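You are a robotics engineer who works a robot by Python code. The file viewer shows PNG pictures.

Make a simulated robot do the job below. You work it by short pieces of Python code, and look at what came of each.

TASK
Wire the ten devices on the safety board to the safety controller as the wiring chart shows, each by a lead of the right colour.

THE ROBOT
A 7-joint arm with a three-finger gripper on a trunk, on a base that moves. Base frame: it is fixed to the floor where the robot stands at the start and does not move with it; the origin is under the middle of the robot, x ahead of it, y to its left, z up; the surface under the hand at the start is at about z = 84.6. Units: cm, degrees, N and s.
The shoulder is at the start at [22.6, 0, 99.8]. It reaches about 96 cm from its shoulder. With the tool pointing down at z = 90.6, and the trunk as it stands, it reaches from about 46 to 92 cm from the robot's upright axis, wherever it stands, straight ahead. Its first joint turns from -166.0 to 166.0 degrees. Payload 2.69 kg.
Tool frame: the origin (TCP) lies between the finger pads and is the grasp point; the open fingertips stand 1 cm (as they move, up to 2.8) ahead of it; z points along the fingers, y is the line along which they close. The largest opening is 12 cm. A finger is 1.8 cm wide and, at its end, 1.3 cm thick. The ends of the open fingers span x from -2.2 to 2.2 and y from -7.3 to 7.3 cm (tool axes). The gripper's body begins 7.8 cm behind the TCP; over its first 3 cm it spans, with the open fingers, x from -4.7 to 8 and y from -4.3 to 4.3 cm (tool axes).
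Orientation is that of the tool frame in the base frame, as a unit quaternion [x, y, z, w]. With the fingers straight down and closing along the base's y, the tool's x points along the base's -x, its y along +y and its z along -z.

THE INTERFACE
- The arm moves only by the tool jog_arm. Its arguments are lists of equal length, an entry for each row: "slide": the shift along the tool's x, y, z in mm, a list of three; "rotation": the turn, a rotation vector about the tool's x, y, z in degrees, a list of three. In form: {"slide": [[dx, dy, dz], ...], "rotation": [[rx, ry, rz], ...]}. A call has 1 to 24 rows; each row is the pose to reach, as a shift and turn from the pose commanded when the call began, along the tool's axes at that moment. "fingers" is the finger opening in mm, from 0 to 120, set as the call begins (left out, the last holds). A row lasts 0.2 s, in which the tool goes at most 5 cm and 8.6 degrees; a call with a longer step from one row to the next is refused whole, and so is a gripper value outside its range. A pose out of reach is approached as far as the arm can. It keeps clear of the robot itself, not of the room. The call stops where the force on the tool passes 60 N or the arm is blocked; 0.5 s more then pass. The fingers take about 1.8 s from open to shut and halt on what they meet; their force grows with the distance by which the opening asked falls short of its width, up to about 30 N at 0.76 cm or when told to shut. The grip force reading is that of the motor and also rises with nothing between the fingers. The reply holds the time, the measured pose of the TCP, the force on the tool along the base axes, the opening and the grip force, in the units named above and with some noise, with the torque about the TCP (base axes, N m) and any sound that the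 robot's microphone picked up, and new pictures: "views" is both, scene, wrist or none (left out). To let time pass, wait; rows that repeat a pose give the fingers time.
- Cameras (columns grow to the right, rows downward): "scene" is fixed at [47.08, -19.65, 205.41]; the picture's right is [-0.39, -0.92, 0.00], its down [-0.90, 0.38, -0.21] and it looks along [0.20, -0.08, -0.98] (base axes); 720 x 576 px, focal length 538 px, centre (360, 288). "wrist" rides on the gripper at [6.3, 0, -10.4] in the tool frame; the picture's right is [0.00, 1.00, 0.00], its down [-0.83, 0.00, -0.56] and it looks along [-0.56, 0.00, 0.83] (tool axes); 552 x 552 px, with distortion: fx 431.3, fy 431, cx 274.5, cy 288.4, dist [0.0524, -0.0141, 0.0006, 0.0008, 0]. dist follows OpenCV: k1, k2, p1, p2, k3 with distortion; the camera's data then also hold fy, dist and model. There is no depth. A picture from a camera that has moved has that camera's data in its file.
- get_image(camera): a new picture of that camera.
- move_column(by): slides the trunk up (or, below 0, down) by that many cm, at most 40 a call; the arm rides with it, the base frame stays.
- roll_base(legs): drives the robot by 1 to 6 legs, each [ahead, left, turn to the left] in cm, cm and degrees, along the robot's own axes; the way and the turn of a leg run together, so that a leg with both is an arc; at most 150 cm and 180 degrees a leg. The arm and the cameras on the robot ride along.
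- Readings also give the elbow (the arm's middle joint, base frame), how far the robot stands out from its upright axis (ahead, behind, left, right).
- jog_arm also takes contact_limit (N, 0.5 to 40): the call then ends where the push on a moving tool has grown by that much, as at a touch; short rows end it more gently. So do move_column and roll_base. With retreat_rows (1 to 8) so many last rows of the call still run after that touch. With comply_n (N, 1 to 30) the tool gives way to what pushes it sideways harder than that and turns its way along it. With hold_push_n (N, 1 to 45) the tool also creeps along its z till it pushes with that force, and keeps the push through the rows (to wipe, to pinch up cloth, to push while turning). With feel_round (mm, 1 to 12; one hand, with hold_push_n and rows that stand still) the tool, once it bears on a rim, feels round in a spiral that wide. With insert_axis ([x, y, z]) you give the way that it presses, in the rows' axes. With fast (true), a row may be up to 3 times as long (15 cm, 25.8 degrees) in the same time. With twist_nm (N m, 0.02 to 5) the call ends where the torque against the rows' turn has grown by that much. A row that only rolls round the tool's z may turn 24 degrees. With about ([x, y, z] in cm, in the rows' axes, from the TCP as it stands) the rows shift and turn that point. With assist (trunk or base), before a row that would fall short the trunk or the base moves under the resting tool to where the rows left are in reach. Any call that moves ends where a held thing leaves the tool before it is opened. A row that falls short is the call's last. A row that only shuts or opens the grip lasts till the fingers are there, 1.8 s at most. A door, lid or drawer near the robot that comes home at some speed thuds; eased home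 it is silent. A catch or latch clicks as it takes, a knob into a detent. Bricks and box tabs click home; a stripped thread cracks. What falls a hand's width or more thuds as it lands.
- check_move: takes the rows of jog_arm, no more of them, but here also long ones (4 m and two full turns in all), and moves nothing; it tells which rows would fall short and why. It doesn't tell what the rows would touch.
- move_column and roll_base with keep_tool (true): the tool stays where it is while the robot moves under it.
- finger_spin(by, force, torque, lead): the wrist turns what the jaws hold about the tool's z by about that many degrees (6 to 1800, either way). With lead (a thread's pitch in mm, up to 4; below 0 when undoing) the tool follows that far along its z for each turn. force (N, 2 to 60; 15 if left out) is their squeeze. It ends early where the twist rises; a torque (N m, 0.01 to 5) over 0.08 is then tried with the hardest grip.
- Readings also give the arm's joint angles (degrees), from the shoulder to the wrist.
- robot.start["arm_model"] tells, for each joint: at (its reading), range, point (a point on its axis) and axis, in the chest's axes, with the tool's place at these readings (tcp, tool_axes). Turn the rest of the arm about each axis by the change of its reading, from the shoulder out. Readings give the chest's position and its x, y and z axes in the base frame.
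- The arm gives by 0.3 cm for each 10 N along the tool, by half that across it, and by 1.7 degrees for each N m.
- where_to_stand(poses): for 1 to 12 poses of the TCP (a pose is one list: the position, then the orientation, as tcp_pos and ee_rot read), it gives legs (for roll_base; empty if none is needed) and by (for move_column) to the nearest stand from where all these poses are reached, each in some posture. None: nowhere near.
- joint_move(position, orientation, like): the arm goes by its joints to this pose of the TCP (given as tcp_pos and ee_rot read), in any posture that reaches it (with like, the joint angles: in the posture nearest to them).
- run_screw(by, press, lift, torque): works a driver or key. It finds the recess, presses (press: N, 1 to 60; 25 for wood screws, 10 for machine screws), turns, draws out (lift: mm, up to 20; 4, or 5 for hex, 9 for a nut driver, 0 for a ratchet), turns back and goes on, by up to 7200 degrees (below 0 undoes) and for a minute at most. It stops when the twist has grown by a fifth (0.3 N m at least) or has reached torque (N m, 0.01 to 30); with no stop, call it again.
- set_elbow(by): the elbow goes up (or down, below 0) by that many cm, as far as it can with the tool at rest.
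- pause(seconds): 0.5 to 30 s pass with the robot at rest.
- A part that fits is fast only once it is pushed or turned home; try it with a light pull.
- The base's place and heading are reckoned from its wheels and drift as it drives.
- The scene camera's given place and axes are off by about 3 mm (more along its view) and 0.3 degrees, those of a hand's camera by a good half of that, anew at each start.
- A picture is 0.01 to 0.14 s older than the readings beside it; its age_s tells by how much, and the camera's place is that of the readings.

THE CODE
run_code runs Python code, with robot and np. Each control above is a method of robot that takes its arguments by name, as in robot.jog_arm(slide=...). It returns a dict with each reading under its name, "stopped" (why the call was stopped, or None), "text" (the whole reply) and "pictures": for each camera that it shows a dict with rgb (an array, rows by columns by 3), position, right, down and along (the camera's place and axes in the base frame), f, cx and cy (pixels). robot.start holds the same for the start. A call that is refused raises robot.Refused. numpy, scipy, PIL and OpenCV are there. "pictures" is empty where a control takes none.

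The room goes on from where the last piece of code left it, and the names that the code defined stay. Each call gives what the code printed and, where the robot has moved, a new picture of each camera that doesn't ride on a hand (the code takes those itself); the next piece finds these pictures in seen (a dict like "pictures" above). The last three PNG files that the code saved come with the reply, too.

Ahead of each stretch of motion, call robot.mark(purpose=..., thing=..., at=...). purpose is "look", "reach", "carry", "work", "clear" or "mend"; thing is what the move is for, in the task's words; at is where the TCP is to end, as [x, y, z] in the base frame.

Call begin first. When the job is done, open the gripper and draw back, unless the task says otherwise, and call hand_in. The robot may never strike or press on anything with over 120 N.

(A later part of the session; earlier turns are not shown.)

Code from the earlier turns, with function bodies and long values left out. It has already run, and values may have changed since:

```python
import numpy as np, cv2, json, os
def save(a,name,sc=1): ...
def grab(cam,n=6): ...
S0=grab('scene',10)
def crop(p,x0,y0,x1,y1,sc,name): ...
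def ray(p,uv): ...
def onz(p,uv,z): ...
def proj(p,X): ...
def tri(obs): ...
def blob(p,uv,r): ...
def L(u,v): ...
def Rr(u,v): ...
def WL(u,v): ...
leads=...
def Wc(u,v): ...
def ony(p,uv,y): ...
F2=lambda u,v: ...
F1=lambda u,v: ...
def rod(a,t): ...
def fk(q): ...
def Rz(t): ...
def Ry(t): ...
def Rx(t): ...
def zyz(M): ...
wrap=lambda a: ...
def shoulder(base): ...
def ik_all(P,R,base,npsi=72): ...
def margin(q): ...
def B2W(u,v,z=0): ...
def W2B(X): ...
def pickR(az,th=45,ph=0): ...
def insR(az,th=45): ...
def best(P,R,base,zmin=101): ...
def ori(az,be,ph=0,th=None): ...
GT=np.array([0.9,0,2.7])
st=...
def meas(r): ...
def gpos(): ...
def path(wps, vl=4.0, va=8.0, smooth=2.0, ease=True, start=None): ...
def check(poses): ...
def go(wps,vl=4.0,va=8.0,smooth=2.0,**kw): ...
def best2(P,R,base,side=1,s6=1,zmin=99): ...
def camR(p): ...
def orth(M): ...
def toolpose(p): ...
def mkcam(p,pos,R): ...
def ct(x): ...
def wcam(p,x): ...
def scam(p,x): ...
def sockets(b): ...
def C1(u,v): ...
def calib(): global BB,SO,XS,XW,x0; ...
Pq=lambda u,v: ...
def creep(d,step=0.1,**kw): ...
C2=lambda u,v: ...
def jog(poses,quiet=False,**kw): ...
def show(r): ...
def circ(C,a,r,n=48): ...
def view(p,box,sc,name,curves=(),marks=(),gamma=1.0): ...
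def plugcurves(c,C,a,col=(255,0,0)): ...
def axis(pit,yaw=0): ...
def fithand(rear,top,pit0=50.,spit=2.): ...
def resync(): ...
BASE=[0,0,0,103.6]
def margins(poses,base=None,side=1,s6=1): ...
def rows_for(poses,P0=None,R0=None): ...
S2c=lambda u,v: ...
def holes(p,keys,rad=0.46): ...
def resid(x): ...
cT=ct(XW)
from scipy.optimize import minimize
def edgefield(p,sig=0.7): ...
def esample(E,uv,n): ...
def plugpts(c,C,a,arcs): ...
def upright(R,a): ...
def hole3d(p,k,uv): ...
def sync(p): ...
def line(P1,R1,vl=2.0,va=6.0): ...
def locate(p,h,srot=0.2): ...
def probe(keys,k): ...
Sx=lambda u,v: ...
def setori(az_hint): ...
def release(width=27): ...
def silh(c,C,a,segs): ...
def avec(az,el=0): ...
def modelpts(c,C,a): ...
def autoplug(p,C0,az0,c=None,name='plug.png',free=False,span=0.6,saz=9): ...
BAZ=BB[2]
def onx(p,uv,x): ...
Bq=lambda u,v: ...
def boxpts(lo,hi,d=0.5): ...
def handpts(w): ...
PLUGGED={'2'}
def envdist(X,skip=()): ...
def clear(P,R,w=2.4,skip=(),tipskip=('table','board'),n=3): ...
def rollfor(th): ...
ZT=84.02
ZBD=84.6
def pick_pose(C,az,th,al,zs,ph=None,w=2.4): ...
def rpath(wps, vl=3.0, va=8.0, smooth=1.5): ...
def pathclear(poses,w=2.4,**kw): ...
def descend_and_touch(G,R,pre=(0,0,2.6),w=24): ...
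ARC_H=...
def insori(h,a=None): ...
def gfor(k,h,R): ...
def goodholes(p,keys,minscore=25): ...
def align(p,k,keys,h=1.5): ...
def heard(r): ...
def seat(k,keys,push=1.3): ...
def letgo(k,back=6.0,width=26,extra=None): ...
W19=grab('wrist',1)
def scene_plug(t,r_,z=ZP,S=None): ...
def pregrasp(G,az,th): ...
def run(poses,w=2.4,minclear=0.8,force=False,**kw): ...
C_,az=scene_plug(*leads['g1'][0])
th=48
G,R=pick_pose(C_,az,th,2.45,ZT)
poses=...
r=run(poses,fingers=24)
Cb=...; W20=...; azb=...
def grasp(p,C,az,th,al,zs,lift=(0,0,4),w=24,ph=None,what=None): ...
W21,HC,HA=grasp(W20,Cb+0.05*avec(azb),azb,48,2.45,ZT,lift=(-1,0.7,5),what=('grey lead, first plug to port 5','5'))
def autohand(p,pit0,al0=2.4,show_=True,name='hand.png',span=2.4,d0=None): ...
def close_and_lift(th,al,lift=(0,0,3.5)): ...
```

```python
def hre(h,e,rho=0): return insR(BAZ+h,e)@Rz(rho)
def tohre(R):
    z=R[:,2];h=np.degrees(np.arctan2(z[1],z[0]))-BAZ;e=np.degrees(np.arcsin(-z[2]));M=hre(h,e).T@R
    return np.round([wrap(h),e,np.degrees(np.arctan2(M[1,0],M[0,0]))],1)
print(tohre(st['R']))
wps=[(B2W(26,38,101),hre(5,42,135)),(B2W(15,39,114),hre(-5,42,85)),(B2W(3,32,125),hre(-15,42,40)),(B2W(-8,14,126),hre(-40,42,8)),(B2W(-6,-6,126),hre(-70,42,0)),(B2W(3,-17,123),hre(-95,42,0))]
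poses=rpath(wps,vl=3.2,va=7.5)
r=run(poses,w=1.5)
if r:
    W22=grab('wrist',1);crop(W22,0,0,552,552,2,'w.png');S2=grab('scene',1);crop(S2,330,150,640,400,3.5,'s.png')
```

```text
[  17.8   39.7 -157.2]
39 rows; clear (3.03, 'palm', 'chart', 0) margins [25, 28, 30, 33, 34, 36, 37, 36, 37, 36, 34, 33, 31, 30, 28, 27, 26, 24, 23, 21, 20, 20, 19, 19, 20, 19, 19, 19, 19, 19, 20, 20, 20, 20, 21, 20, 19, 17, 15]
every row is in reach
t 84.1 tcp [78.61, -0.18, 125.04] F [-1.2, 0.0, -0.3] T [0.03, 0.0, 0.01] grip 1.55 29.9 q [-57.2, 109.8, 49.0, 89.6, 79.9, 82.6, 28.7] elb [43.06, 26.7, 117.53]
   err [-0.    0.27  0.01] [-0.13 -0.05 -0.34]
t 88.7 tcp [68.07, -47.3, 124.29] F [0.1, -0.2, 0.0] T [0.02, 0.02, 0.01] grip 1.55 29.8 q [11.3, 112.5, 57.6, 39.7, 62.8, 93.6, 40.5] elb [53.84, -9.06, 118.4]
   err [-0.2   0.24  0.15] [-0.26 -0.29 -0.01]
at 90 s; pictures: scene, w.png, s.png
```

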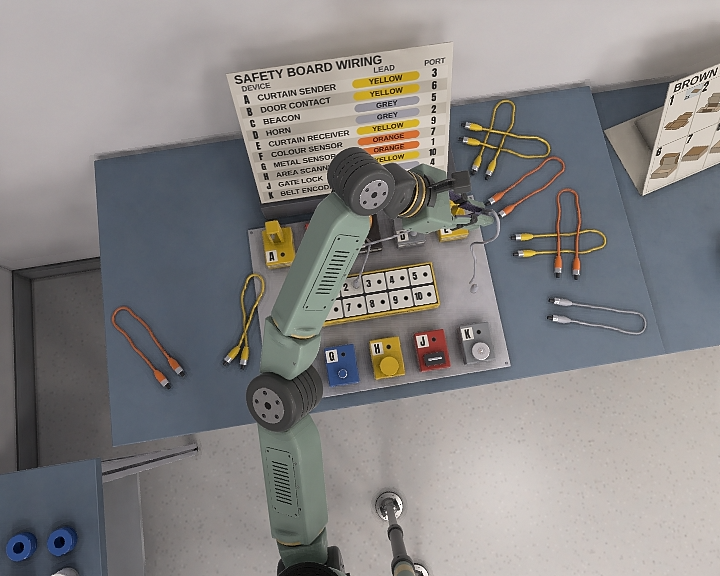

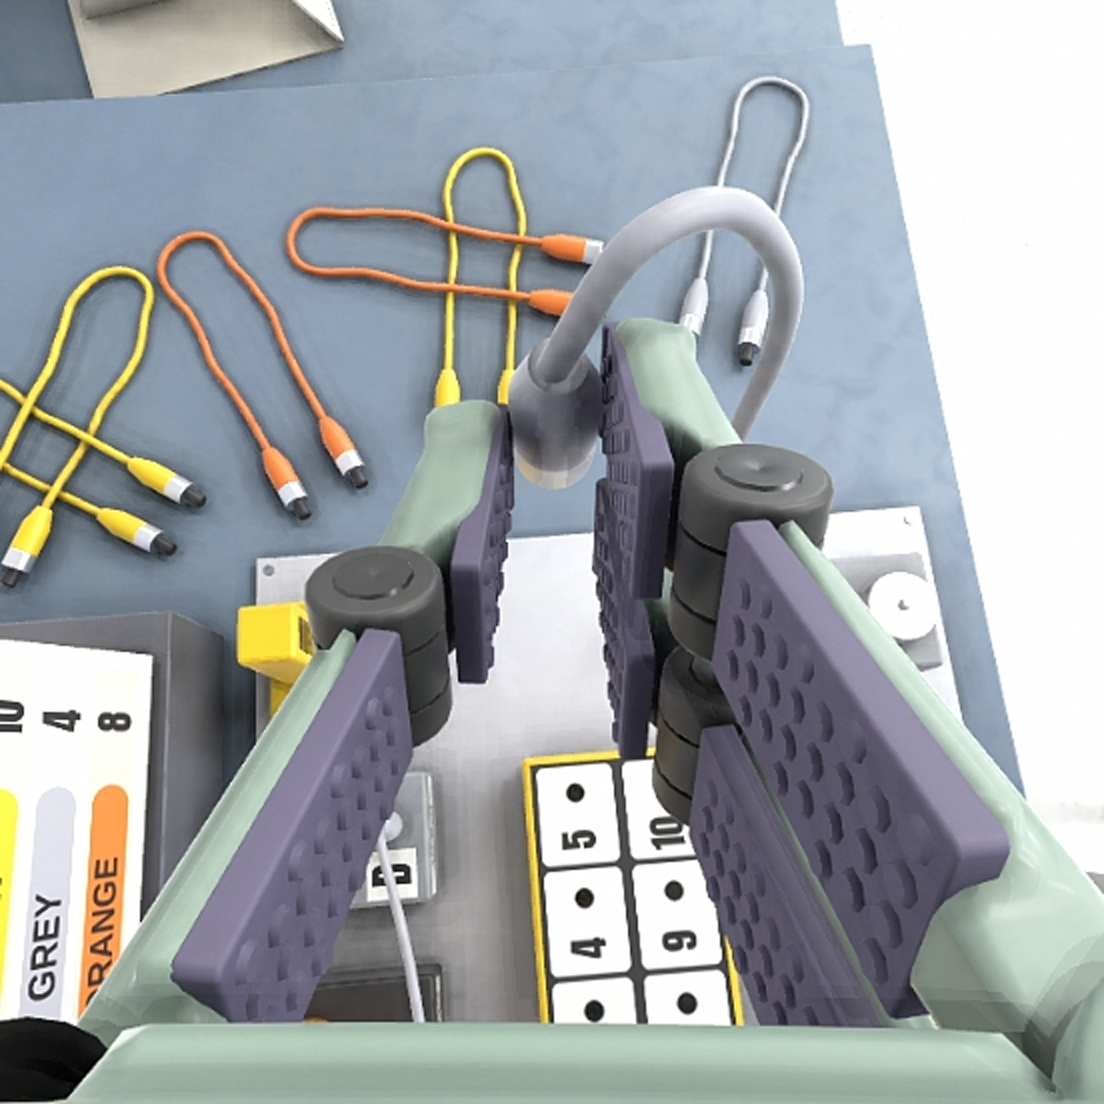

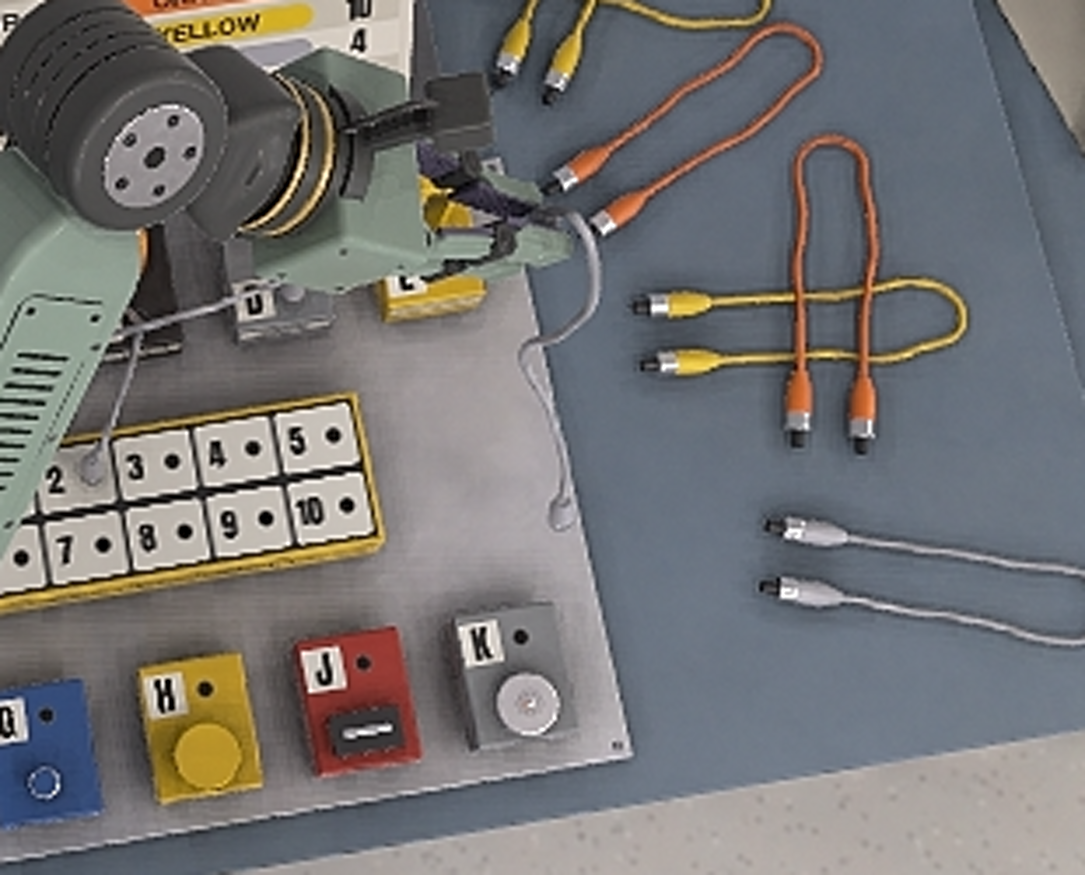

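```python
a=axis(47.4,0);HA=a;HC=GT+a*2.5-np.array([a[2],0,-a[0]])*0.05+[0,0.03,0]
Ri=insori(-112);print(clear(SO['5']-Ri@HC,Ri,2.6,tipskip=('ctl',)))
wps=[(B2W(8,-20,120),hre(-90,40,0)),(B2W(7.5,-19.5,113),hre(-98,43,0)),(B2W(4,-14,102),Ri),(gfor('5',5.0,Ri),Ri)]
poses=rpath(wps,vl=2.5)
r=run(poses,w=1.5)
if r:
    W23=grab('wrist',1);crop(W23,0,0,552,552,2,'w.png');S2=grab('scene',1);crop(S2,380,180,600,390,5,'s.png')
```

```text
[(3.57, 'links', 'ctl'), (4.6, 'tips', 'board'), (4.96, 'box', 'plug2')]
15 rows; clear (5.4, 'tips', 'ctl', 14) margins [16, 17, 18, 19, 20, 20, 21, 22, 23, 23, 25, 26, 28, 29, 29]
every row is in reach
t 97.3 tcp [69.52, -41.66, 97.81] F [-0.2, -0.6, 0.5] T [0.01, 0.01, -0.02] grip 1.55 30.2 q [-2.5, 87.6, 63.8, 65.0, 65.4, 91.9, 58.2] elb [58.52, -1.43, 102.11]
   err [-0.15  0.21  0.13] [-0.17  0.08 -0.25]
at 99 s; pictures: scene, w.png, s.png
```

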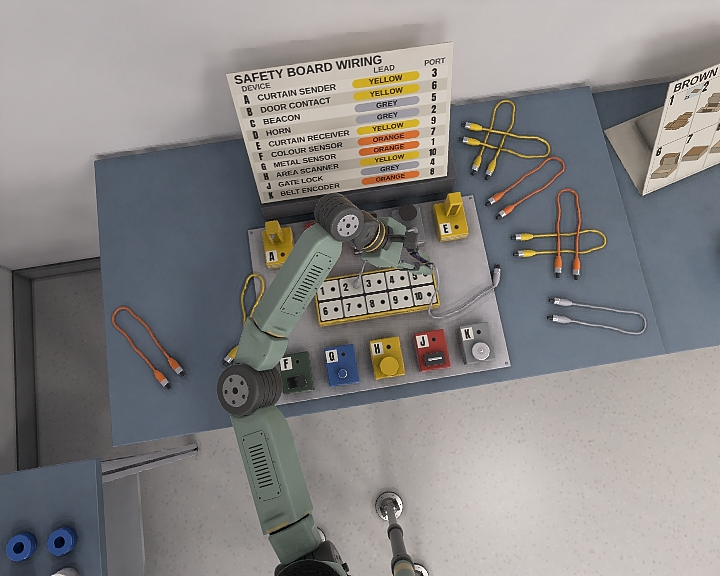

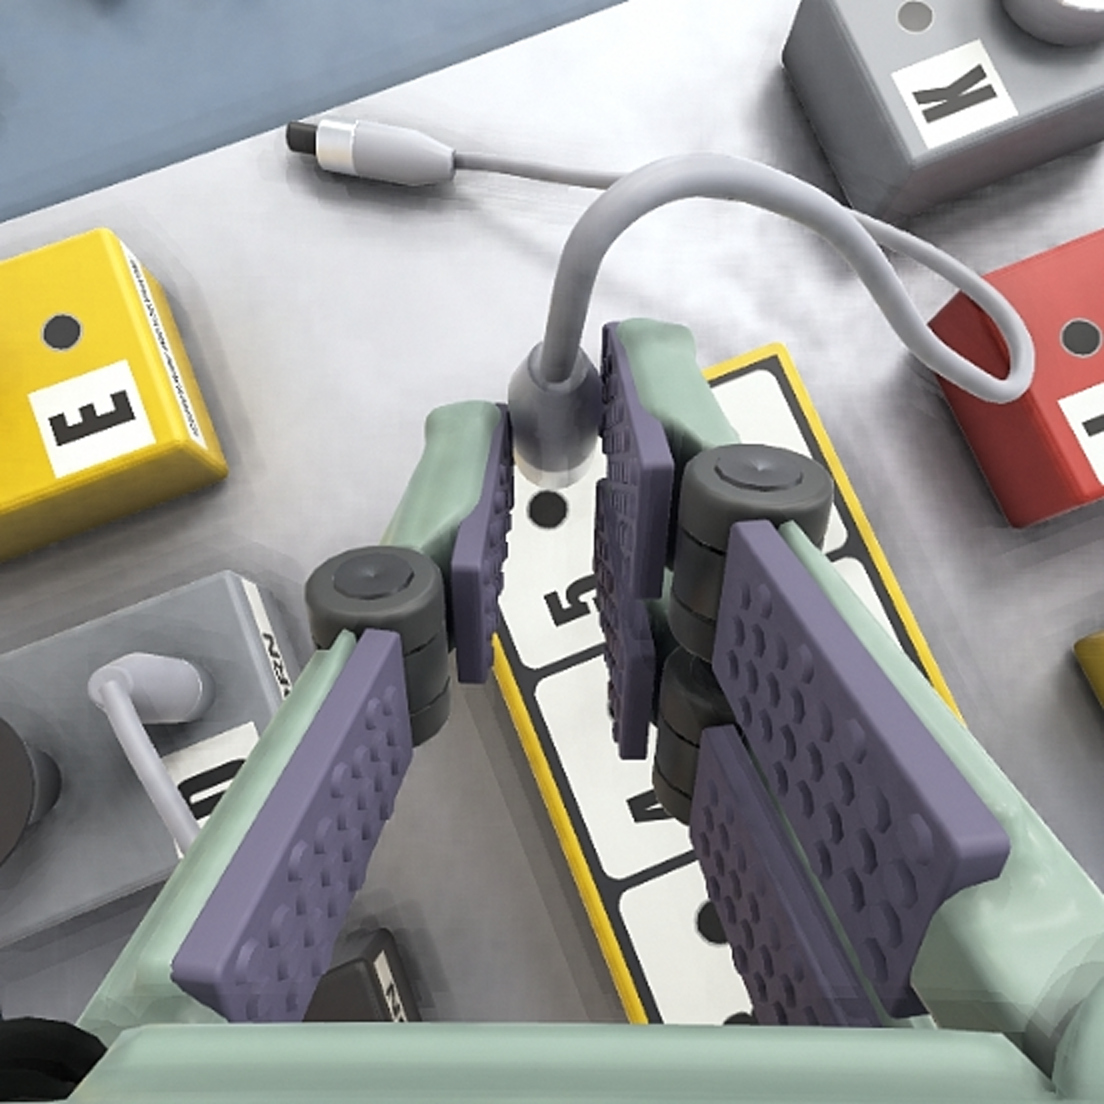

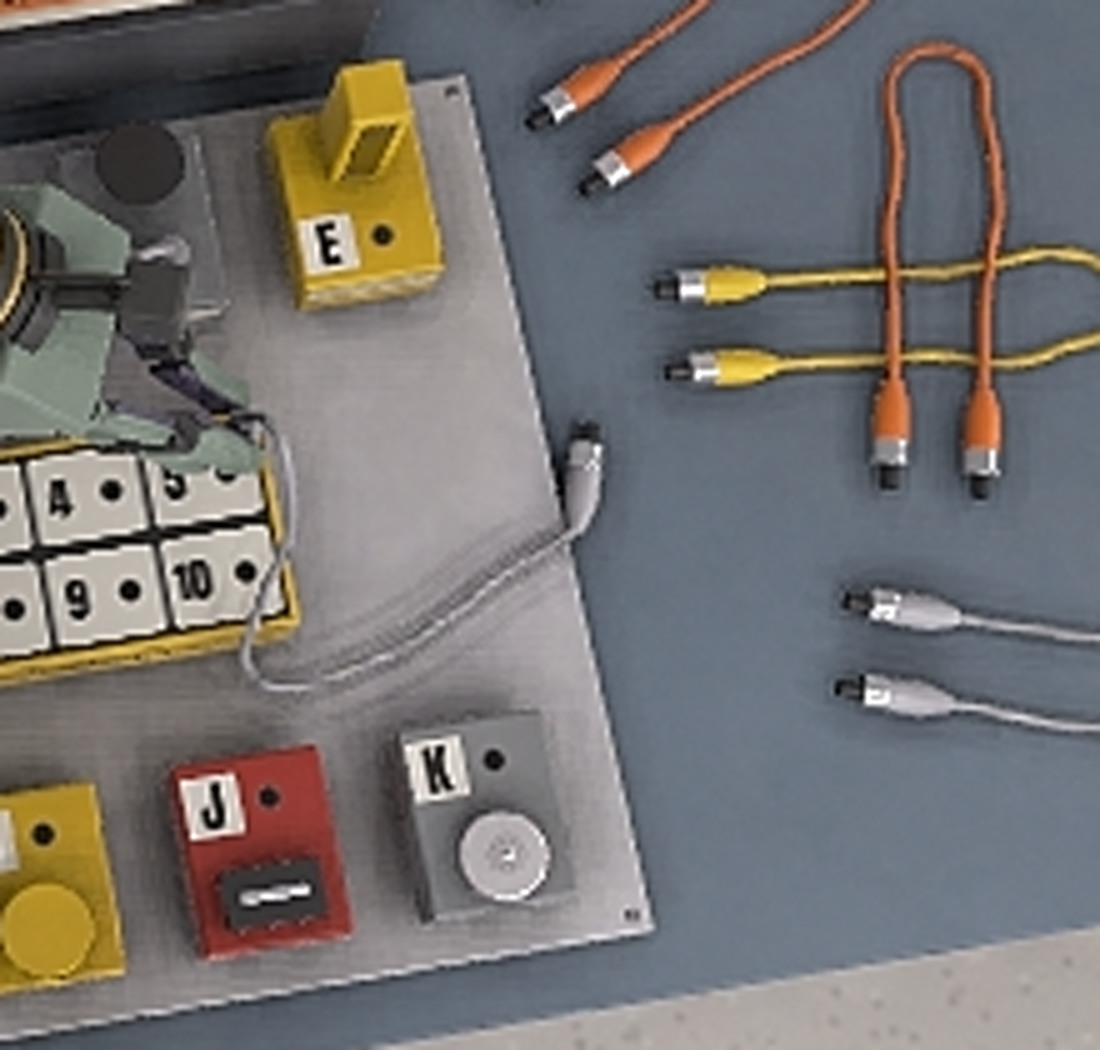

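```python
W23=grab('wrist',1)
HC,HA=autohand(W23,47.2,2.5,span=1.5)
r=align(W23,'5',['5','E','K','J'])
W24=seat('5',['E','J'])
print(heard(st['last']));crop(W24,0,0,552,552,2,'w.png');S2=grab('scene',1);crop(S2,380,180,600,390,5,'s.png')
```

```text
in hand: pitch 46.9 yaw -0.5 along 2.51 depth 0.04 y 0.03 score 6.55 [-0.85  0.    4.51]
5 off [-0.    0.05] score 111 [273.48 254.54]
E off [-0.05  0.07] score 113 [ 30.59 165.96]
J off [0.02 0.1 ] score 101 [540.07 168.78]
locate shift [ 0.   -0.04  0.03 -0.05 -0.01  0.15] res 0.23
now: ring - hole [-0.03  0.18  5.29] axis [ 0.01 -0.   -1.  ]
t 99.9 tcp [69.65, -41.78, 93.88] F [0.0, 0.1, -0.3] T [0.01, 0.01, -0.02] grip 1.55 30.3 q [-3.0, 84.4, 65.6, 66.2, 66.8, 90.0, 59.6] elb [58.53, -1.61, 99.77]
   err [-0.04  0.08 -0.29] [ 0.09 -0.11 -0.08]
Traceback (most recent call last):
  File "code45", line 5, in <module>
    W24=seat('5',['E','J'])
  File "code38", line 13, in seat
    p=grab('wrist',1);hs=goodholes(p,keys);Pl,Rl=locate(p,hs);d=Pl+Rl@HC-SO[k];print('ring - hole',d)
                                                 ~~~~~~^^^^^^
  File "code27", line 8, in locate
    s=least_squares(f,np.zeros(6));print('locate shift',s.x,'res %.2f'%np.sqrt(np.mean(s.fun[:-6]**2)));return cam(s.x)[:2]
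  File "code27", line 7, in f
    c=cam(x)[2];return np.r_[np.concatenate([(proj(c,SO[k])[0]-h[k])/0.35 for k in h]),x[:2]/1.0,x[2]/0.15,x[3:]/srot]
                             ~~~~~~~~~~~~~~^^^^^^^^^^^^^^^^^^^^^^^^^^^^^^^^^^^^^^^^^^^
ValueError: need at least one array to concatenate
at 100 s; pictures: scene, hand.png
```

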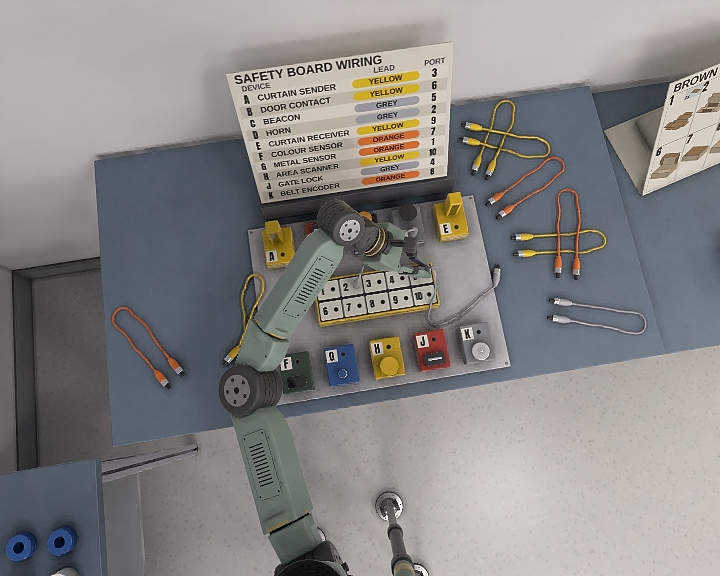

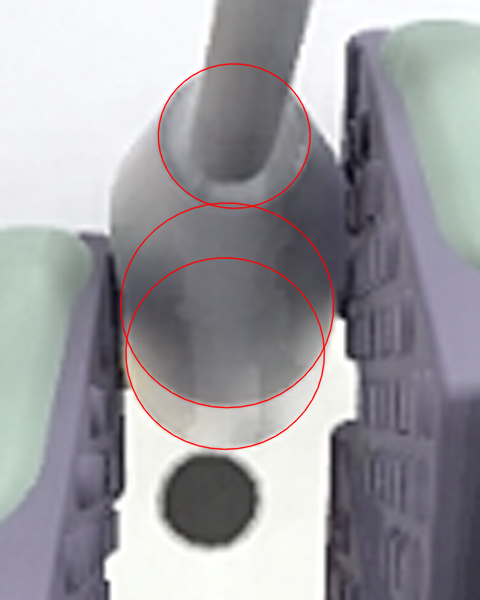

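```python
import io,contextlib
def handmask(w=1.5,plug=True):
    m=np.zeros((552,552),np.uint8)
    def hull(P):
        P=P[(P-cT['position'])@cT['along']>1.5];cv2.fillConvexPoly(m,cv2.convexHull(np.clip(proj(cT,P),-2000,2500).astype(np.int32)),1)
    for x0,sg in ((-0.9,-1),(0.4,1),(-2.2,1)):
        for lo,hi in (((x0,w/2,-2.5),(x0+1.8,w/2+1.3,2.7)),((x0-.1,w/2+.4,-3.4),(x0+1.9,w/2+2.05,-1.7))):
            p=boxpts(lo,hi,1);p[:,1]*=sg;hull(p)
        p=boxpts((x0,0,-7.2),(x0+1.8,1.3,-3.2),.6);p[:,1]+=np.interp(p[:,2],[-7.2,-3.2],[2.2,w/2+.75]);p[:,1]*=sg;hull(p)
    if plug: hull(np.vstack([circ(HC+HA*s,HA,r) for s,r in ((0,.75),(-2.8,.75),(-4,.45),(1.1,.35))]))
    m[508:]=1;return m
def goodholes(p,keys=None,w=1.5,plug=True,minscore=45):
    c=wcam(p,XW);m=handmask(w,plug);ks=[]
    for k in (keys or SO):
        if k in PLUGGED or (SO[k]-c['position'])@c['along']<5: continue
        uv=proj(c,circ(SO[k],np.array([0,0,1.]),0.42,12))
        if uv.min()<3 or uv.max()>548: continue
        if m[uv[:,1].astype(int),uv[:,0].astype(int)].mean()>0.3: continue
        ks.append(k)
    buf=io.StringIO()
    with contextlib.redirect_stdout(buf): hs=holes(p,ks)
    sc_={l.split()[0]:float(l.split('score')[1].split()[0]) for l in buf.getvalue().splitlines()}
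    off={k:(hole3d(p,k,hs[k])-SO[k])[:2] for k in hs if sc_[k]>=minscore}
    if off:
        med=np.median(list(off.values()),0);off={k:v for k,v in off.items() if np.linalg.norm(v-med)<0.22}
    print('holes',{k:(np.round(v,2).tolist(),int(sc_[k])) for k,v in off.items()})
    return {k:hs[k] for k in off}
def seat(k,keys=None,push=1.3):
    p=grab('wrist',1);hs=goodholes(p,keys)
    Pl,Rl=locate(p,hs) if hs else (st['P'],st['R'])
    d=Pl+Rl@HC-SO[k];print('ring - hole',d)
    if np.hypot(d[0],d[1])>0.4: print('too far off');return p
    st['P'],st['R']=Pl,Rl;P0=Pl-[d[0],d[1],0];n=int(np.ceil((d[2]-0.6)/0.13))
    r=jog([(P0-[0,0,0.03],Rl)]+[(P0-[0,0,(d[2]-0.6)*(i+1)/n],Rl) for i in range(n)],contact_limit=6)
    if r['stopped']: print('met something early');return grab('wrist',1)
    r=creep([0,0,-0.6-push],step=0.16,contact_limit=27)
    return grab('wrist',1)
W24=grab('wrist',1);hs=goodholes(W24)
a_=W24['rgb'].copy();a_[handmask()>0]*=0.6;view(dict(rgb=a_),(0,0,552,552),1.5,'m.png',marks=[(v,(255,0,0)) for v in hs.values()])
W24=seat('5')
print(heard(st['last']));S2=grab('scene',1);crop(S2,380,180,600,390,5,'s.png')
```

```text
holes {'10': ([0.09, -0.1], 73)}
holes {'10': ([0.09, -0.1], 70)}
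locate shift [-0.09  0.1   0.    0.    0.   -0.  ] res 0.00
ring - hole [-0.   -0.01  1.51]
t 102.3 tcp [69.59, -41.9, 93.15] F [0.3, -1.1, 1.9] T [-0.12, 0.01, -0.01] grip 1.55 30.0 q [-3.3, 83.6, 65.9, 66.6, 67.1, 89.4, 60.0] elb [58.79, -1.03, 99.44]
   err [-0.1  -0.03 -0.12] [-0.3   0.11  0.17]
t 105.0 tcp [69.65, -41.73, 92.23] F [0.0, -2.8, 21.7] T [-0.38, 0.25, 0.06] grip 1.55 29.6 q [-3.9, 82.2, 66.1, 67.3, 67.3, 88.3, 60.8] elb [58.41, -0.67, 98.3]
   extra {'heard': 'snap'} 
   err [-0.04  0.14  0.86] [-1.19  0.18  0.08]
snap
at 105 s; pictures: scene, m.png, s.png
```

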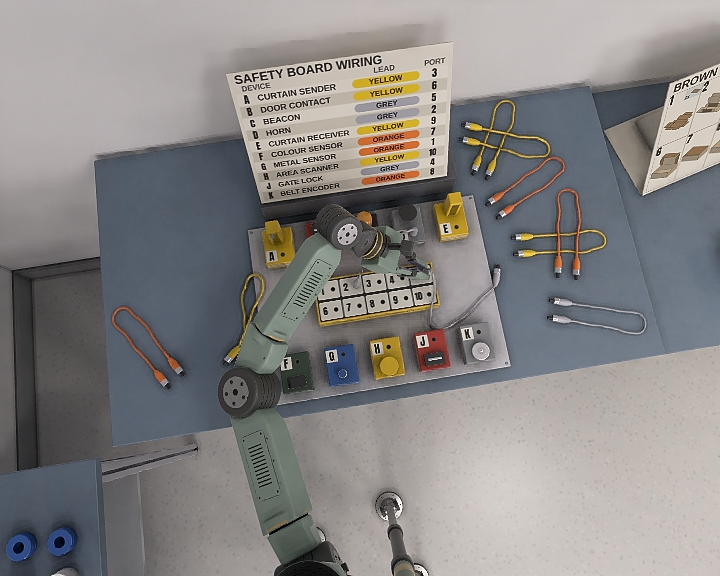

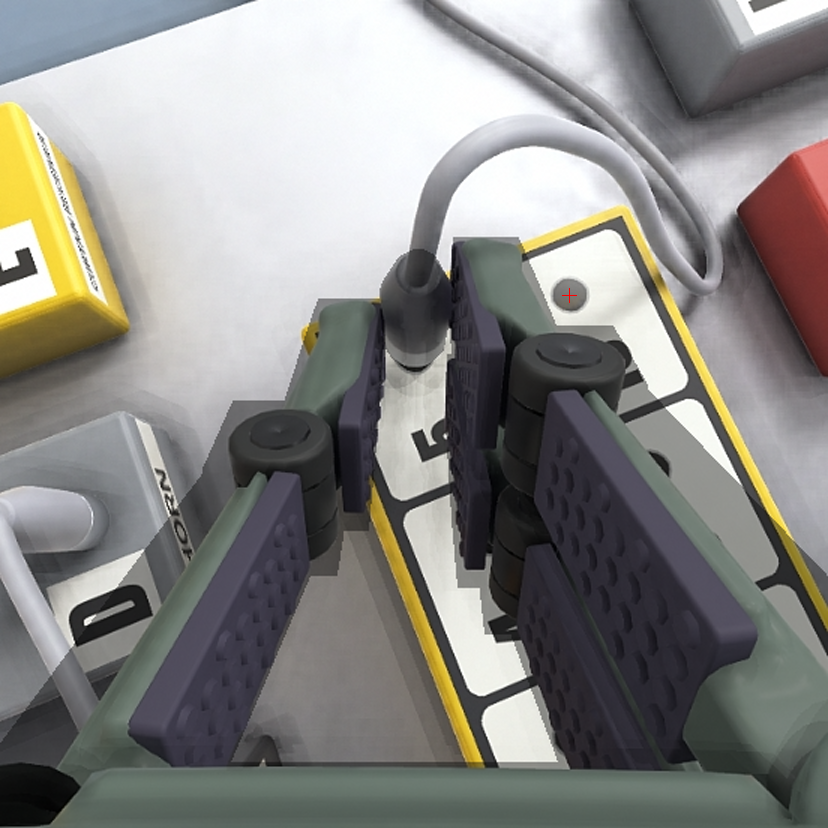

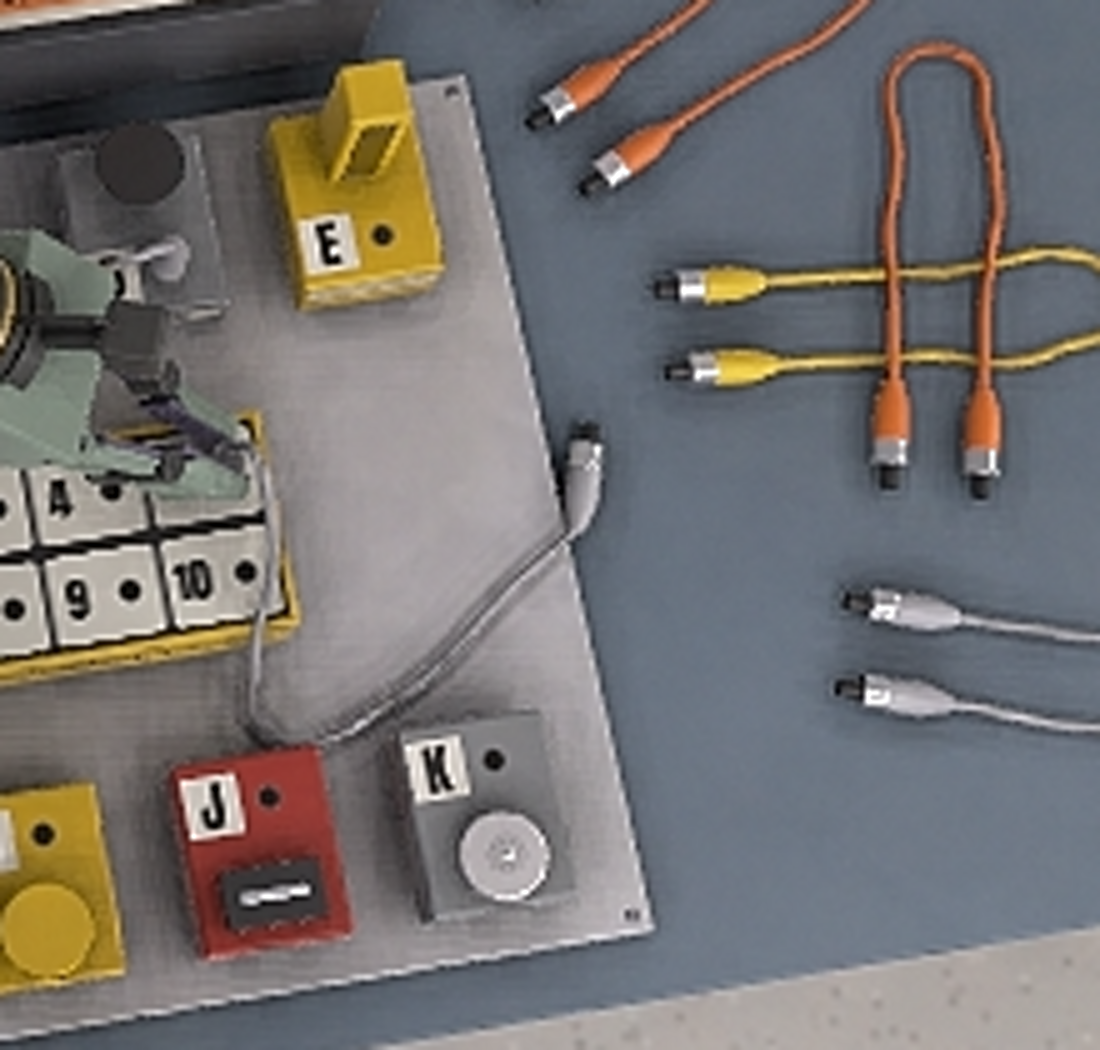

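```python
SGN=1
def setside(s):
    global SGN,GT
    SGN=s;GT=np.array([0.9*s,0,2.7])
def axis(pit,yaw=0): return np.array([-SGN*np.cos(np.radians(pit))*np.cos(np.radians(yaw)),np.sin(np.radians(yaw)),np.sin(np.radians(pit))*np.cos(np.radians(yaw))])
def surf(X):
    B=W2B(X);on=(B[...,1]>-26.75)&(B[...,1]<27.15)&(np.abs(B[...,0])<20.55);return np.where(on,ZBD,ZT)
def pick_pose(C,az,th,al,zs=None,ph=None,w=2.4,verbose=False):
    def Rf(ph):
        R=pickR(az,th,ph*SGN);return R if SGN>0 else R@Rz(180)
    G0=C-al*avec(az);best_=None
    for p_ in ([ph] if ph is not None else np.arange(-6,32,1.)):
        R=Rf(p_);need=-1e9
        for ww,slack in ((w,0),(1.5,0.0)):
            X=G0+(handpts_tip(ww)-GT)@R.T;need=max(need,((surf(X) if zs is None else zs)-X[:,2]).max()-slack)
        d=-need*np.cos(np.radians(p_))
        if best_ is None or d>best_[0]+1e-4: best_=(d,p_,need,R)
    d,p_,need,R=best_
    if verbose: print('roll',p_,'depth %.2f'%(d+0.08))
    G=G0+[0,0,need-0.08]
    G=G+R[:,1]*((G0-G)@R[:,1])*np.array([1,1,0])
    return G,R
_tp={}
def handpts_tip(w):
    if w not in _tp: p=handpts(w)['tips'];_tp[w]=p[p[:,2]>1.2]
    return _tp[w]
Sx=lambda u,v:(380+(u+.5)/5-.5,180+(v+.5)/5-.5)
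sc=scam(S0,XS);print('edge',[W2B(onz(sc,Sx(*uv),ZBD)) for uv in ((464,75),(568,535),(653,928))])
C_,az=scene_plug(Sx(586,423),Sx(578,537));print(W2B(C_),az-BAZ)
setside(-1)
for th in (35,38,42,46):
    G,R=pick_pose(C_,az,th,2.6,verbose=True);print(th,tohre(R),clear(G-R@GT,R),best2(G-R@GT,R,BASE)[:2])
for h in (-20,0,15,30):
    R=hre(h,38,180);P=SO['C']+[0,0,2.65]-R@GT;print(h,clear(P,R,2.6,tipskip=('C',)),best2(P,R,BASE)[:2])
setside(1)
for th in (35,42):
    G,R=pick_pose(C_,az,th,2.6,verbose=True)
```

```text
edge [array([ 20.56, -26.35,  84.6 ]), array([ -2.26, -26.43,  84.6 ]), array([-20.42, -26.32,  84.6 ])]
[  1.5  -27.97  84.76] -16.286214113464787
roll 3.0 depth 0.11
35 [-20.6  54.9  -5.2] [(2.98, 'links', 'board'), (3.0, 'box', 'K'), (3.49, 'links', 'table')] (np.float64(32.22025098746364), array([ 19.42,  90.12,  85.69,  85.82, 123.43,  82.78, -77.05]))
roll 4.0 depth 0.07
38 [-21.4  51.8  -6.5] [(2.44, 'box', 'K'), (2.83, 'links', 'board'), (3.36, 'links', 'table')] (np.float64(33.28996098986873), array([ 18.23,  89.86,  86.55,  88.82, 126.64,  81.71, -80.01]))
roll 5.0 depth 0.02
42 [-21.8  47.8  -7.4] [(1.69, 'box', 'K'), (2.61, 'links', 'board'), (3.15, 'links', 'table')] (np.float64(32.54330606241405), array([ 17.06,  89.25,  87.59,  92.28, 131.46,  81.  , -83.66]))
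roll 6.0 depth -0.03
46 [-22.1  43.7  -8.3] [(0.94, 'box', 'K'), (2.39, 'links', 'board'), (2.58, 'box', 'Ktop')] (np.float64(30.23509022643418), array([ 16.12,  92.12,  91.99,  95.33, 133.76,  78.12, -89.84]))
-20 [(1.05, 'palm', 'plug2'), (1.38, 'tips', 'Ctop'), (1.8, 'links', 'plug2')] (np.float64(31.341597910335167), array([-24.6 ,  92.66,  87.88, 110.46, 131.69,  61.87, 116.36]))
0 [(0.95, 'links', 'plug2'), (1.07, 'palm', 'plug2'), (1.93, 'tips', 'Ctop')] (np.float64(26.543106421815423), array([-14.37,  93.97,  88.99, 107.4 , 137.46,  81.47,  96.44]))
15 [(2.32, 'tips', 'Ctop'), (2.47, 'links', 'ctl'), (2.65, 'tips', 'ctl')] (np.float64(23.868373215637376), array([ -5.5 ,  98.9 ,  93.59, 100.31, 133.54,  91.13,  82.65]))
30 [(2.36, 'links', 'ctl'), (2.41, 'tips', 'Ctop'), (2.55, 'tips', 'ctl')] (np.float64(18.107808316724785), array([  4.5 , 105.89, 102.54,  89.52, 122.91,  95.51,  70.21]))
roll 23.0 depth -0.14
roll 25.0 depth -0.21
at 105 s; pictures: none, as the robot has not moved
```

```python
def surf(X):
    B=W2B(X);on=(B[...,1]>-26.45)&(B[...,1]<27.1)&(np.abs(B[...,0])<20.55);return np.where(on,ZBD,ZT)
def unload(k):
    F=np.array(st['last']['wrist_force']);up=max(0.,F[2])*0.048
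    robot.mark(purpose='clear',thing='plug in socket '+k,at=[float(v) for v in np.round(st['P']+[0,0,up]-6*st['R'][:,2],1)])
    r=jog([(st['P']+[0,0,up*0.6],st['R']),(st['P']+[0,0,up],st['R'])]);PLUGGED.add(k)
    r=jog([(st['P'],st['R'])],fingers=26,quiet=True);return r
def back(d=6): return (gpos()-d*st['R'][:,2],st['R'])
unload('5')
setside(-1)
th=38;G,R=pick_pose(C_,az,th,2.62,verbose=True)
poses=rpath([back(5.5),(B2W(1,-16,102),hre(-70,48,0)),(B2W(-3,-25,97),R),(G+[0,0,6]-2.5*avec(az),R)],vl=3.5)
robot.mark(purpose='reach',thing='grey lead, second plug (for beacon C)',at=[float(v) for v in np.round(G-R@GT,1)])
r=run(poses,w=2.6,minclear=0.1)
if r:
    W25=grab('wrist',1);crop(W25,0,0,552,552,2,'w.png');Cb,azb=autoplug(W25,C_,az,free=True)
```

```text
t 105.7 tcp [69.58, -41.91, 92.31] F [-0.3, -2.1, 2.4] T [-0.12, 0.04, 0.0] grip 1.55 29.0 q [-3.6, 82.8, 66.3, 67.1, 67.5, 88.8, 60.3] elb [58.68, -0.89, 98.87]
   err [-0.11 -0.04 -0.1 ] [-0.27 -0.04  0.04]
roll 4.0 depth 0.07
17 rows; clear (0.79, 'tips', 'plug5', 0) margins [32, 31, 32, 34, 35, 36, 36, 35, 35, 33, 31, 29, 27, 26, 26, 26, 27]
every row is in reach
t 110.5 tcp [58.17, -57.12, 93.07] F [-0.5, -0.4, 0.6] T [0.01, -0.01, 0.01] grip 2.55 0.1 q [17.1, 104.4, 89.8, 92.3, 112.9, 80.1, -84.3] elb [54.88, -13.67, 111.14]
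   err [-0.03 -0.01 -0.3 ] [-0.16 -0.12  0.04]
free fit [ 0.07  0.04 -3.41  0.57 -0.01] score 8.33
plug ring front [ 63.39 -60.38  84.76] [  1.54 -28.04  84.76] az -33.5 shift [ 0.06  0.04 -3.54] score 8.32
at 111 s; pictures: scene, w.png, plug.png
```

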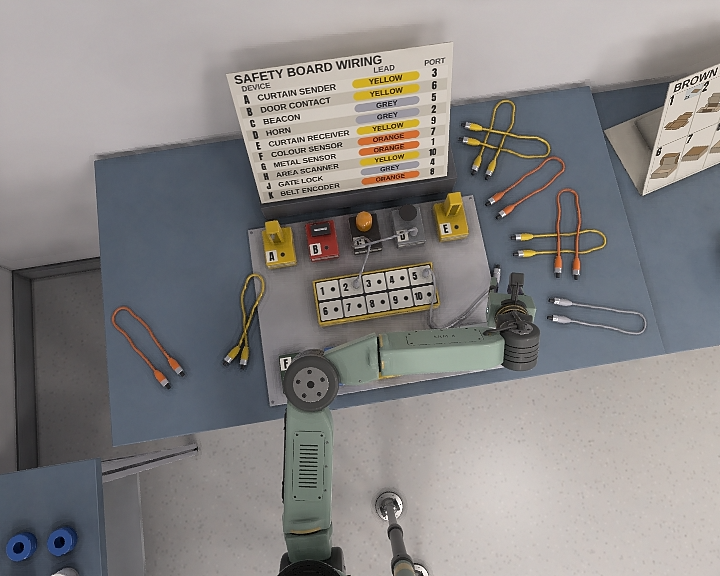

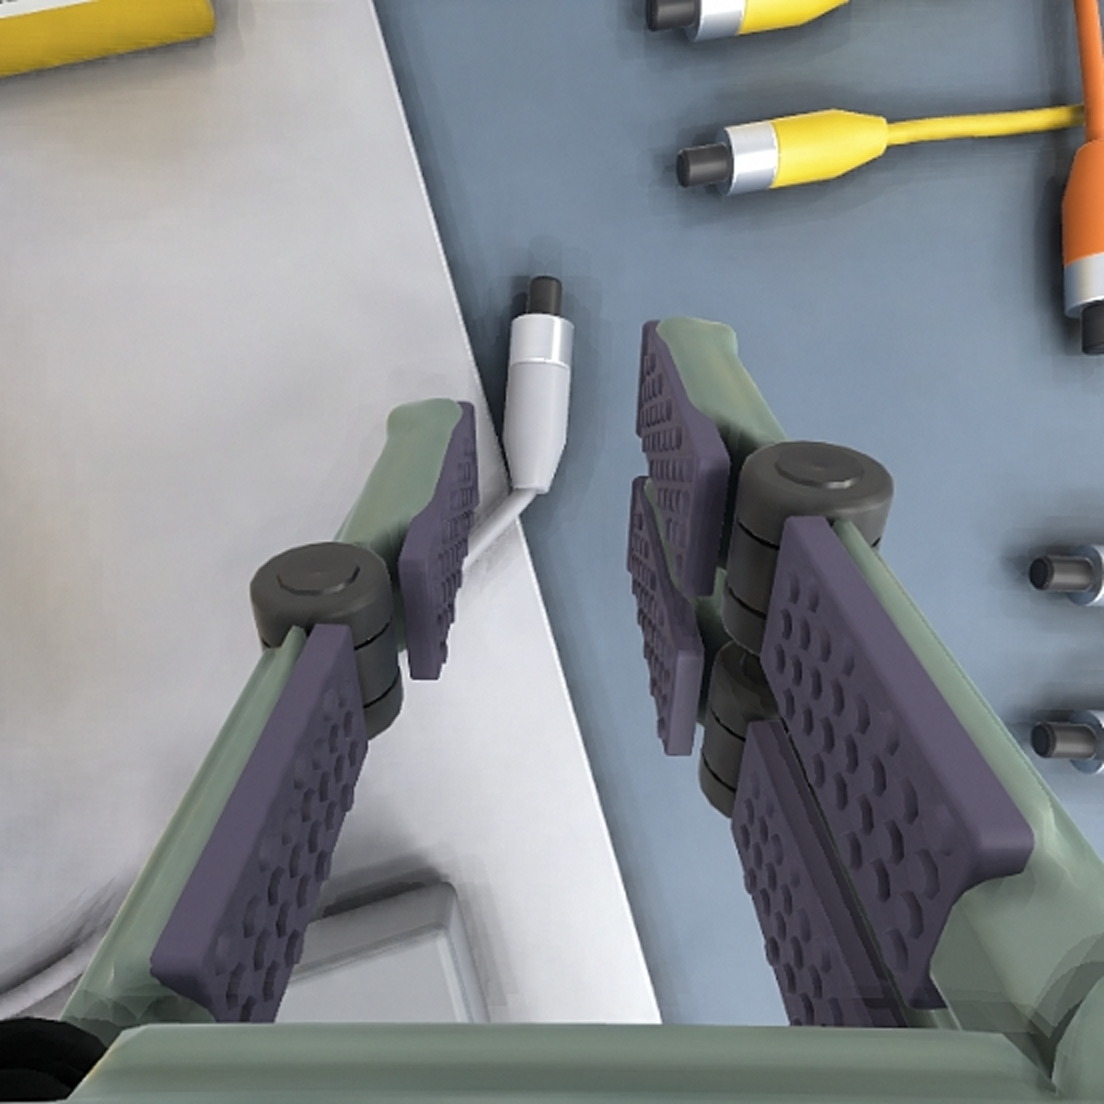

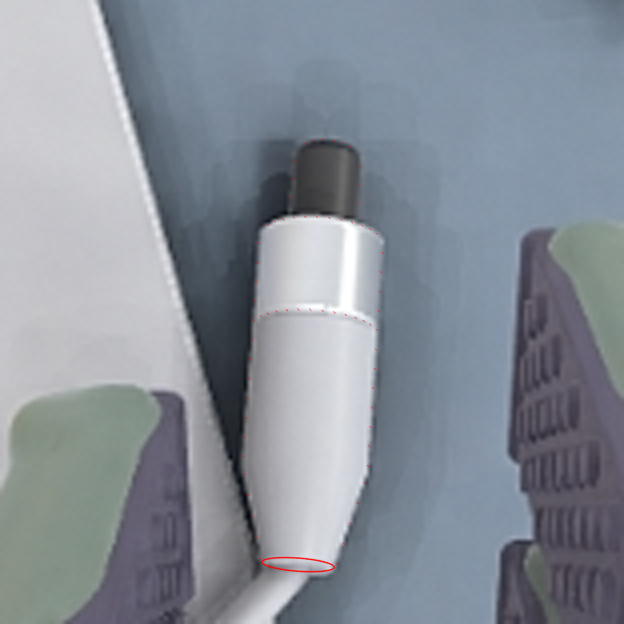

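```python
autohand_low=autohand
def autohand_up(p,pit0,al0,name='hand.png',span=1.5,d0=0.05):
    E=edgefield(p)
    def un(x):
        a=axis(x[0],x[1]);n=np.array([-a[2],0,a[0]]);return GT+a*x[2]-n*x[3]+[0,x[4],0],a
    def pts(x):
        C,a=un(x);u1,n1=silh(cT,C,a,[(-1.6,.745,-0.1,.745,8),(0.3,.4,0.95,.4,5),(-3.9,.46,-3.1,.66,3)]);u2,n2=plugpts(cT,C,a,[(0,.745,-60,60,12),(-1.1,.745,-60,60,12),(1.15,.36,-60,60,8),(-4,.43,-60,60,4)]);return np.vstack([u1,u2]),np.vstack([n1,n2])
    def cost(x): return -esample(E,*pts(x)).mean()+0.1*((x[0]-pit0)/span)**2+0.1*((x[3]-d0)/0.08)**2
    cand=sorted([(cost([pit0,ya,al,d0,0.02]),ya,al) for ya in (-2,-1,0,1,2) for al in np.arange(al0-.5,al0+.5,.04)])[:4]
    res=[minimize(cost,[pit0,ya,al,d0,0.02],method='Nelder-Mead',options=dict(xatol=3e-3,fatol=1e-3,initial_simplex=np.array([pit0,ya,al,d0,0.02])+np.vstack([np.zeros(5),np.diag([.8,.6,.04,.04,.025])]))) for _,ya,al in cand]
    s=min(res,key=lambda s:s.fun);C,a=un(s.x);print('in hand (up): pitch %.1f yaw %.1f along %.2f depth %.2f y %.2f'%tuple(s.x),'score %.2f'%-s.fun,C)
    view(p,(225,130,335,320),4,name,curves=[(np.vstack([q,q+.3]),(255,0,0)) for q in pts(s.x)[0]],gamma=0.8)
    return C,a
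def autohand(p,pit0,al0=2.4,**kw): return autohand_low(p,pit0,al0,**kw) if SGN>0 else autohand_up(p,pit0+.5,al0,**kw)
W26,HC,HA=grasp(W25,Cb,azb,38,2.62,None,lift=(0,0,5),w=23,what=('grey lead, second plug to beacon C','C'))
autohand(W26,37.5,2.62,name='h2.png')
```

```text
clear (2.85, 'box', 'K', 4) margin 27
every row is in reach
t 112.0 tcp [60.26, -58.42, 87.7] F [-0.1, -0.8, -1.2] T [0.03, 0.01, 0.0] grip 2.28 0.2 q [17.2, 99.6, 93.6, 89.4, 116.9, 73.7, -80.7] elb [55.43, -13.52, 107.75]
   err [-0.26 -0.16 -0.02] [0.03 0.15 0.22]
t 113.4 tcp [60.47, -58.33, 87.41] F [-0.5, 1.0, 1.0] T [0.02, 0.02, 0.0] grip 2.23 0.1 q [16.9, 99.4, 93.7, 89.6, 117.0, 73.3, -80.3] elb [55.85, -13.9, 107.38]
   extra {'stopped in row 5': "the force on the tool changed by as much as was asked; the commanded pose now lies on the row's line, as far along as the tool got"} 
   err [-0.05 -0.07  0.49] [ 0.02  0.1  -0.15]
grip point - plan [0.03 0.12 0.28] [0.   0.   0.27]
t 114.1 tcp [60.47, -58.34, 87.4] F [0.4, -0.7, 0.1] T [0.01, 0.0, 0.05] grip 1.46 27.4 q [16.9, 99.4, 93.7, 89.6, 117.0, 73.3, -80.3] elb [55.85, -13.9, 107.38]
   extra {'mean force': [0.0, -0.02, 0.04]} 
   err [-0.05 -0.08 -0.24] [ 0.02  0.1  -0.15]
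in hand (up): pitch 39.4 yaw 0.1 along 2.59 depth 0.03 y 0.02 score 7.80 [1.12 0.02 4.32]
t 115.4 tcp [60.5, -58.29, 92.49] F [0.4, -1.2, 0.8] T [0.03, -0.04, 0.01] grip 1.46 30.0 q [16.8, 102.9, 90.0, 88.2, 112.8, 76.0, -77.1] elb [55.12, -13.32, 109.94]
   err [-0.02 -0.03 -0.15] [ 0.09 -0.03 -0.1 ]
in hand (up): pitch 39.8 yaw -0.1 along 2.59 depth 0.00 y 0.03 score 7.09 [1.09 0.03 4.36]
at 115 s; pictures: scene, touch.png, hand.png, h2.png
```

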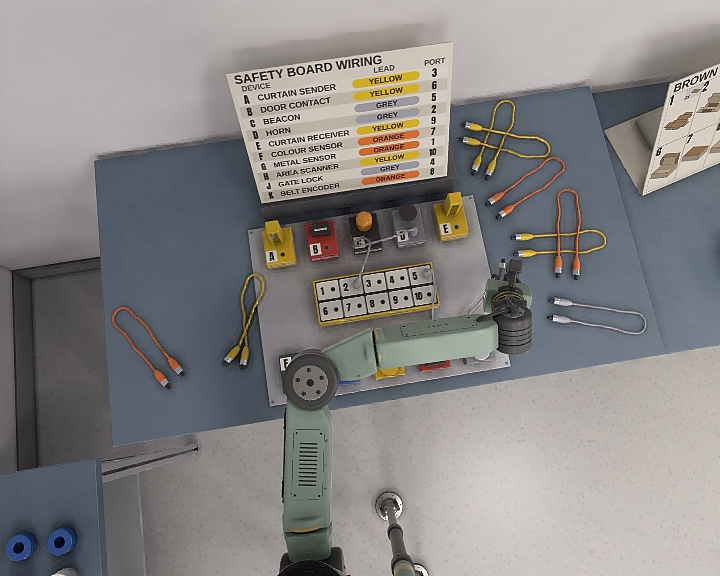

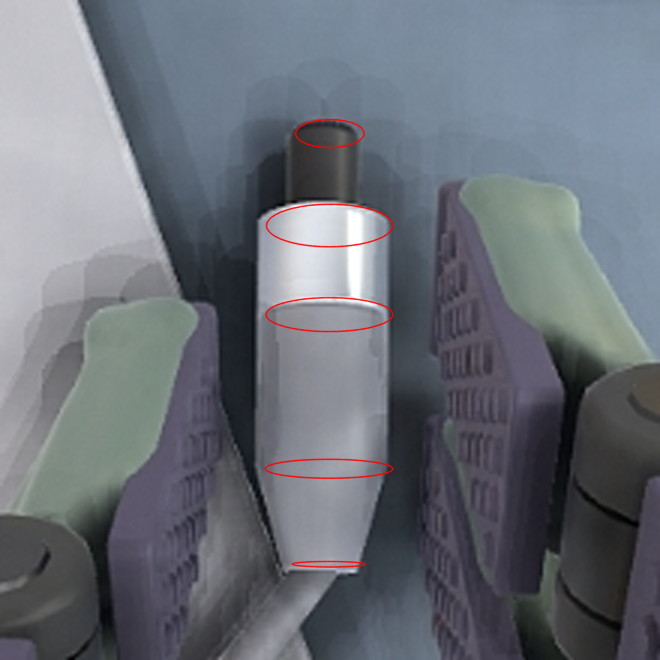

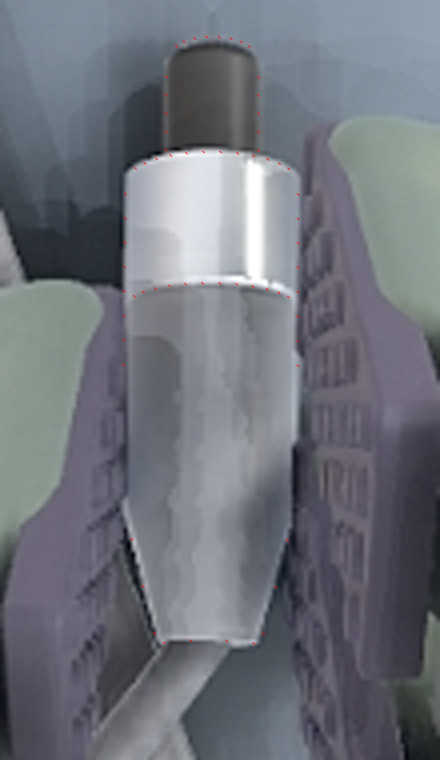

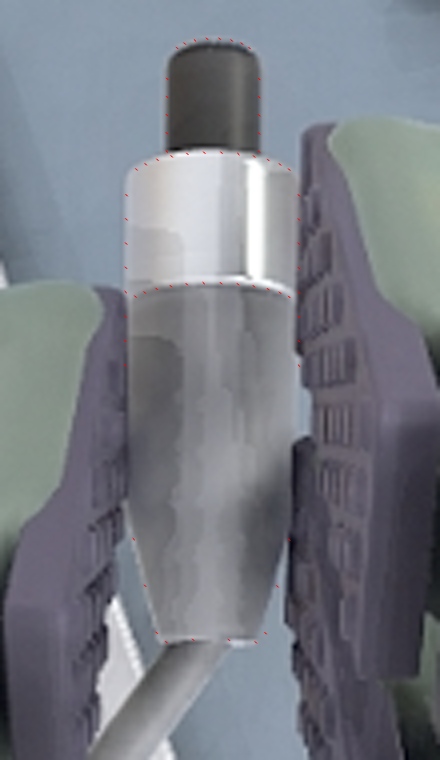

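```python
a=axis(38.7,0);HA=a;HC=GT+a*2.59+[0,0.025,0]
S3=grab('scene',6);fs=view(S3,(340,220,420,295),12,'s.png',marks=[(proj(scam(S3,XS),SO['C']),(255,0,0))]);fw=view(W19,(0,80,160,200),6,'w.png')
```

```text
at 115 s; pictures: s.png, w.png
```

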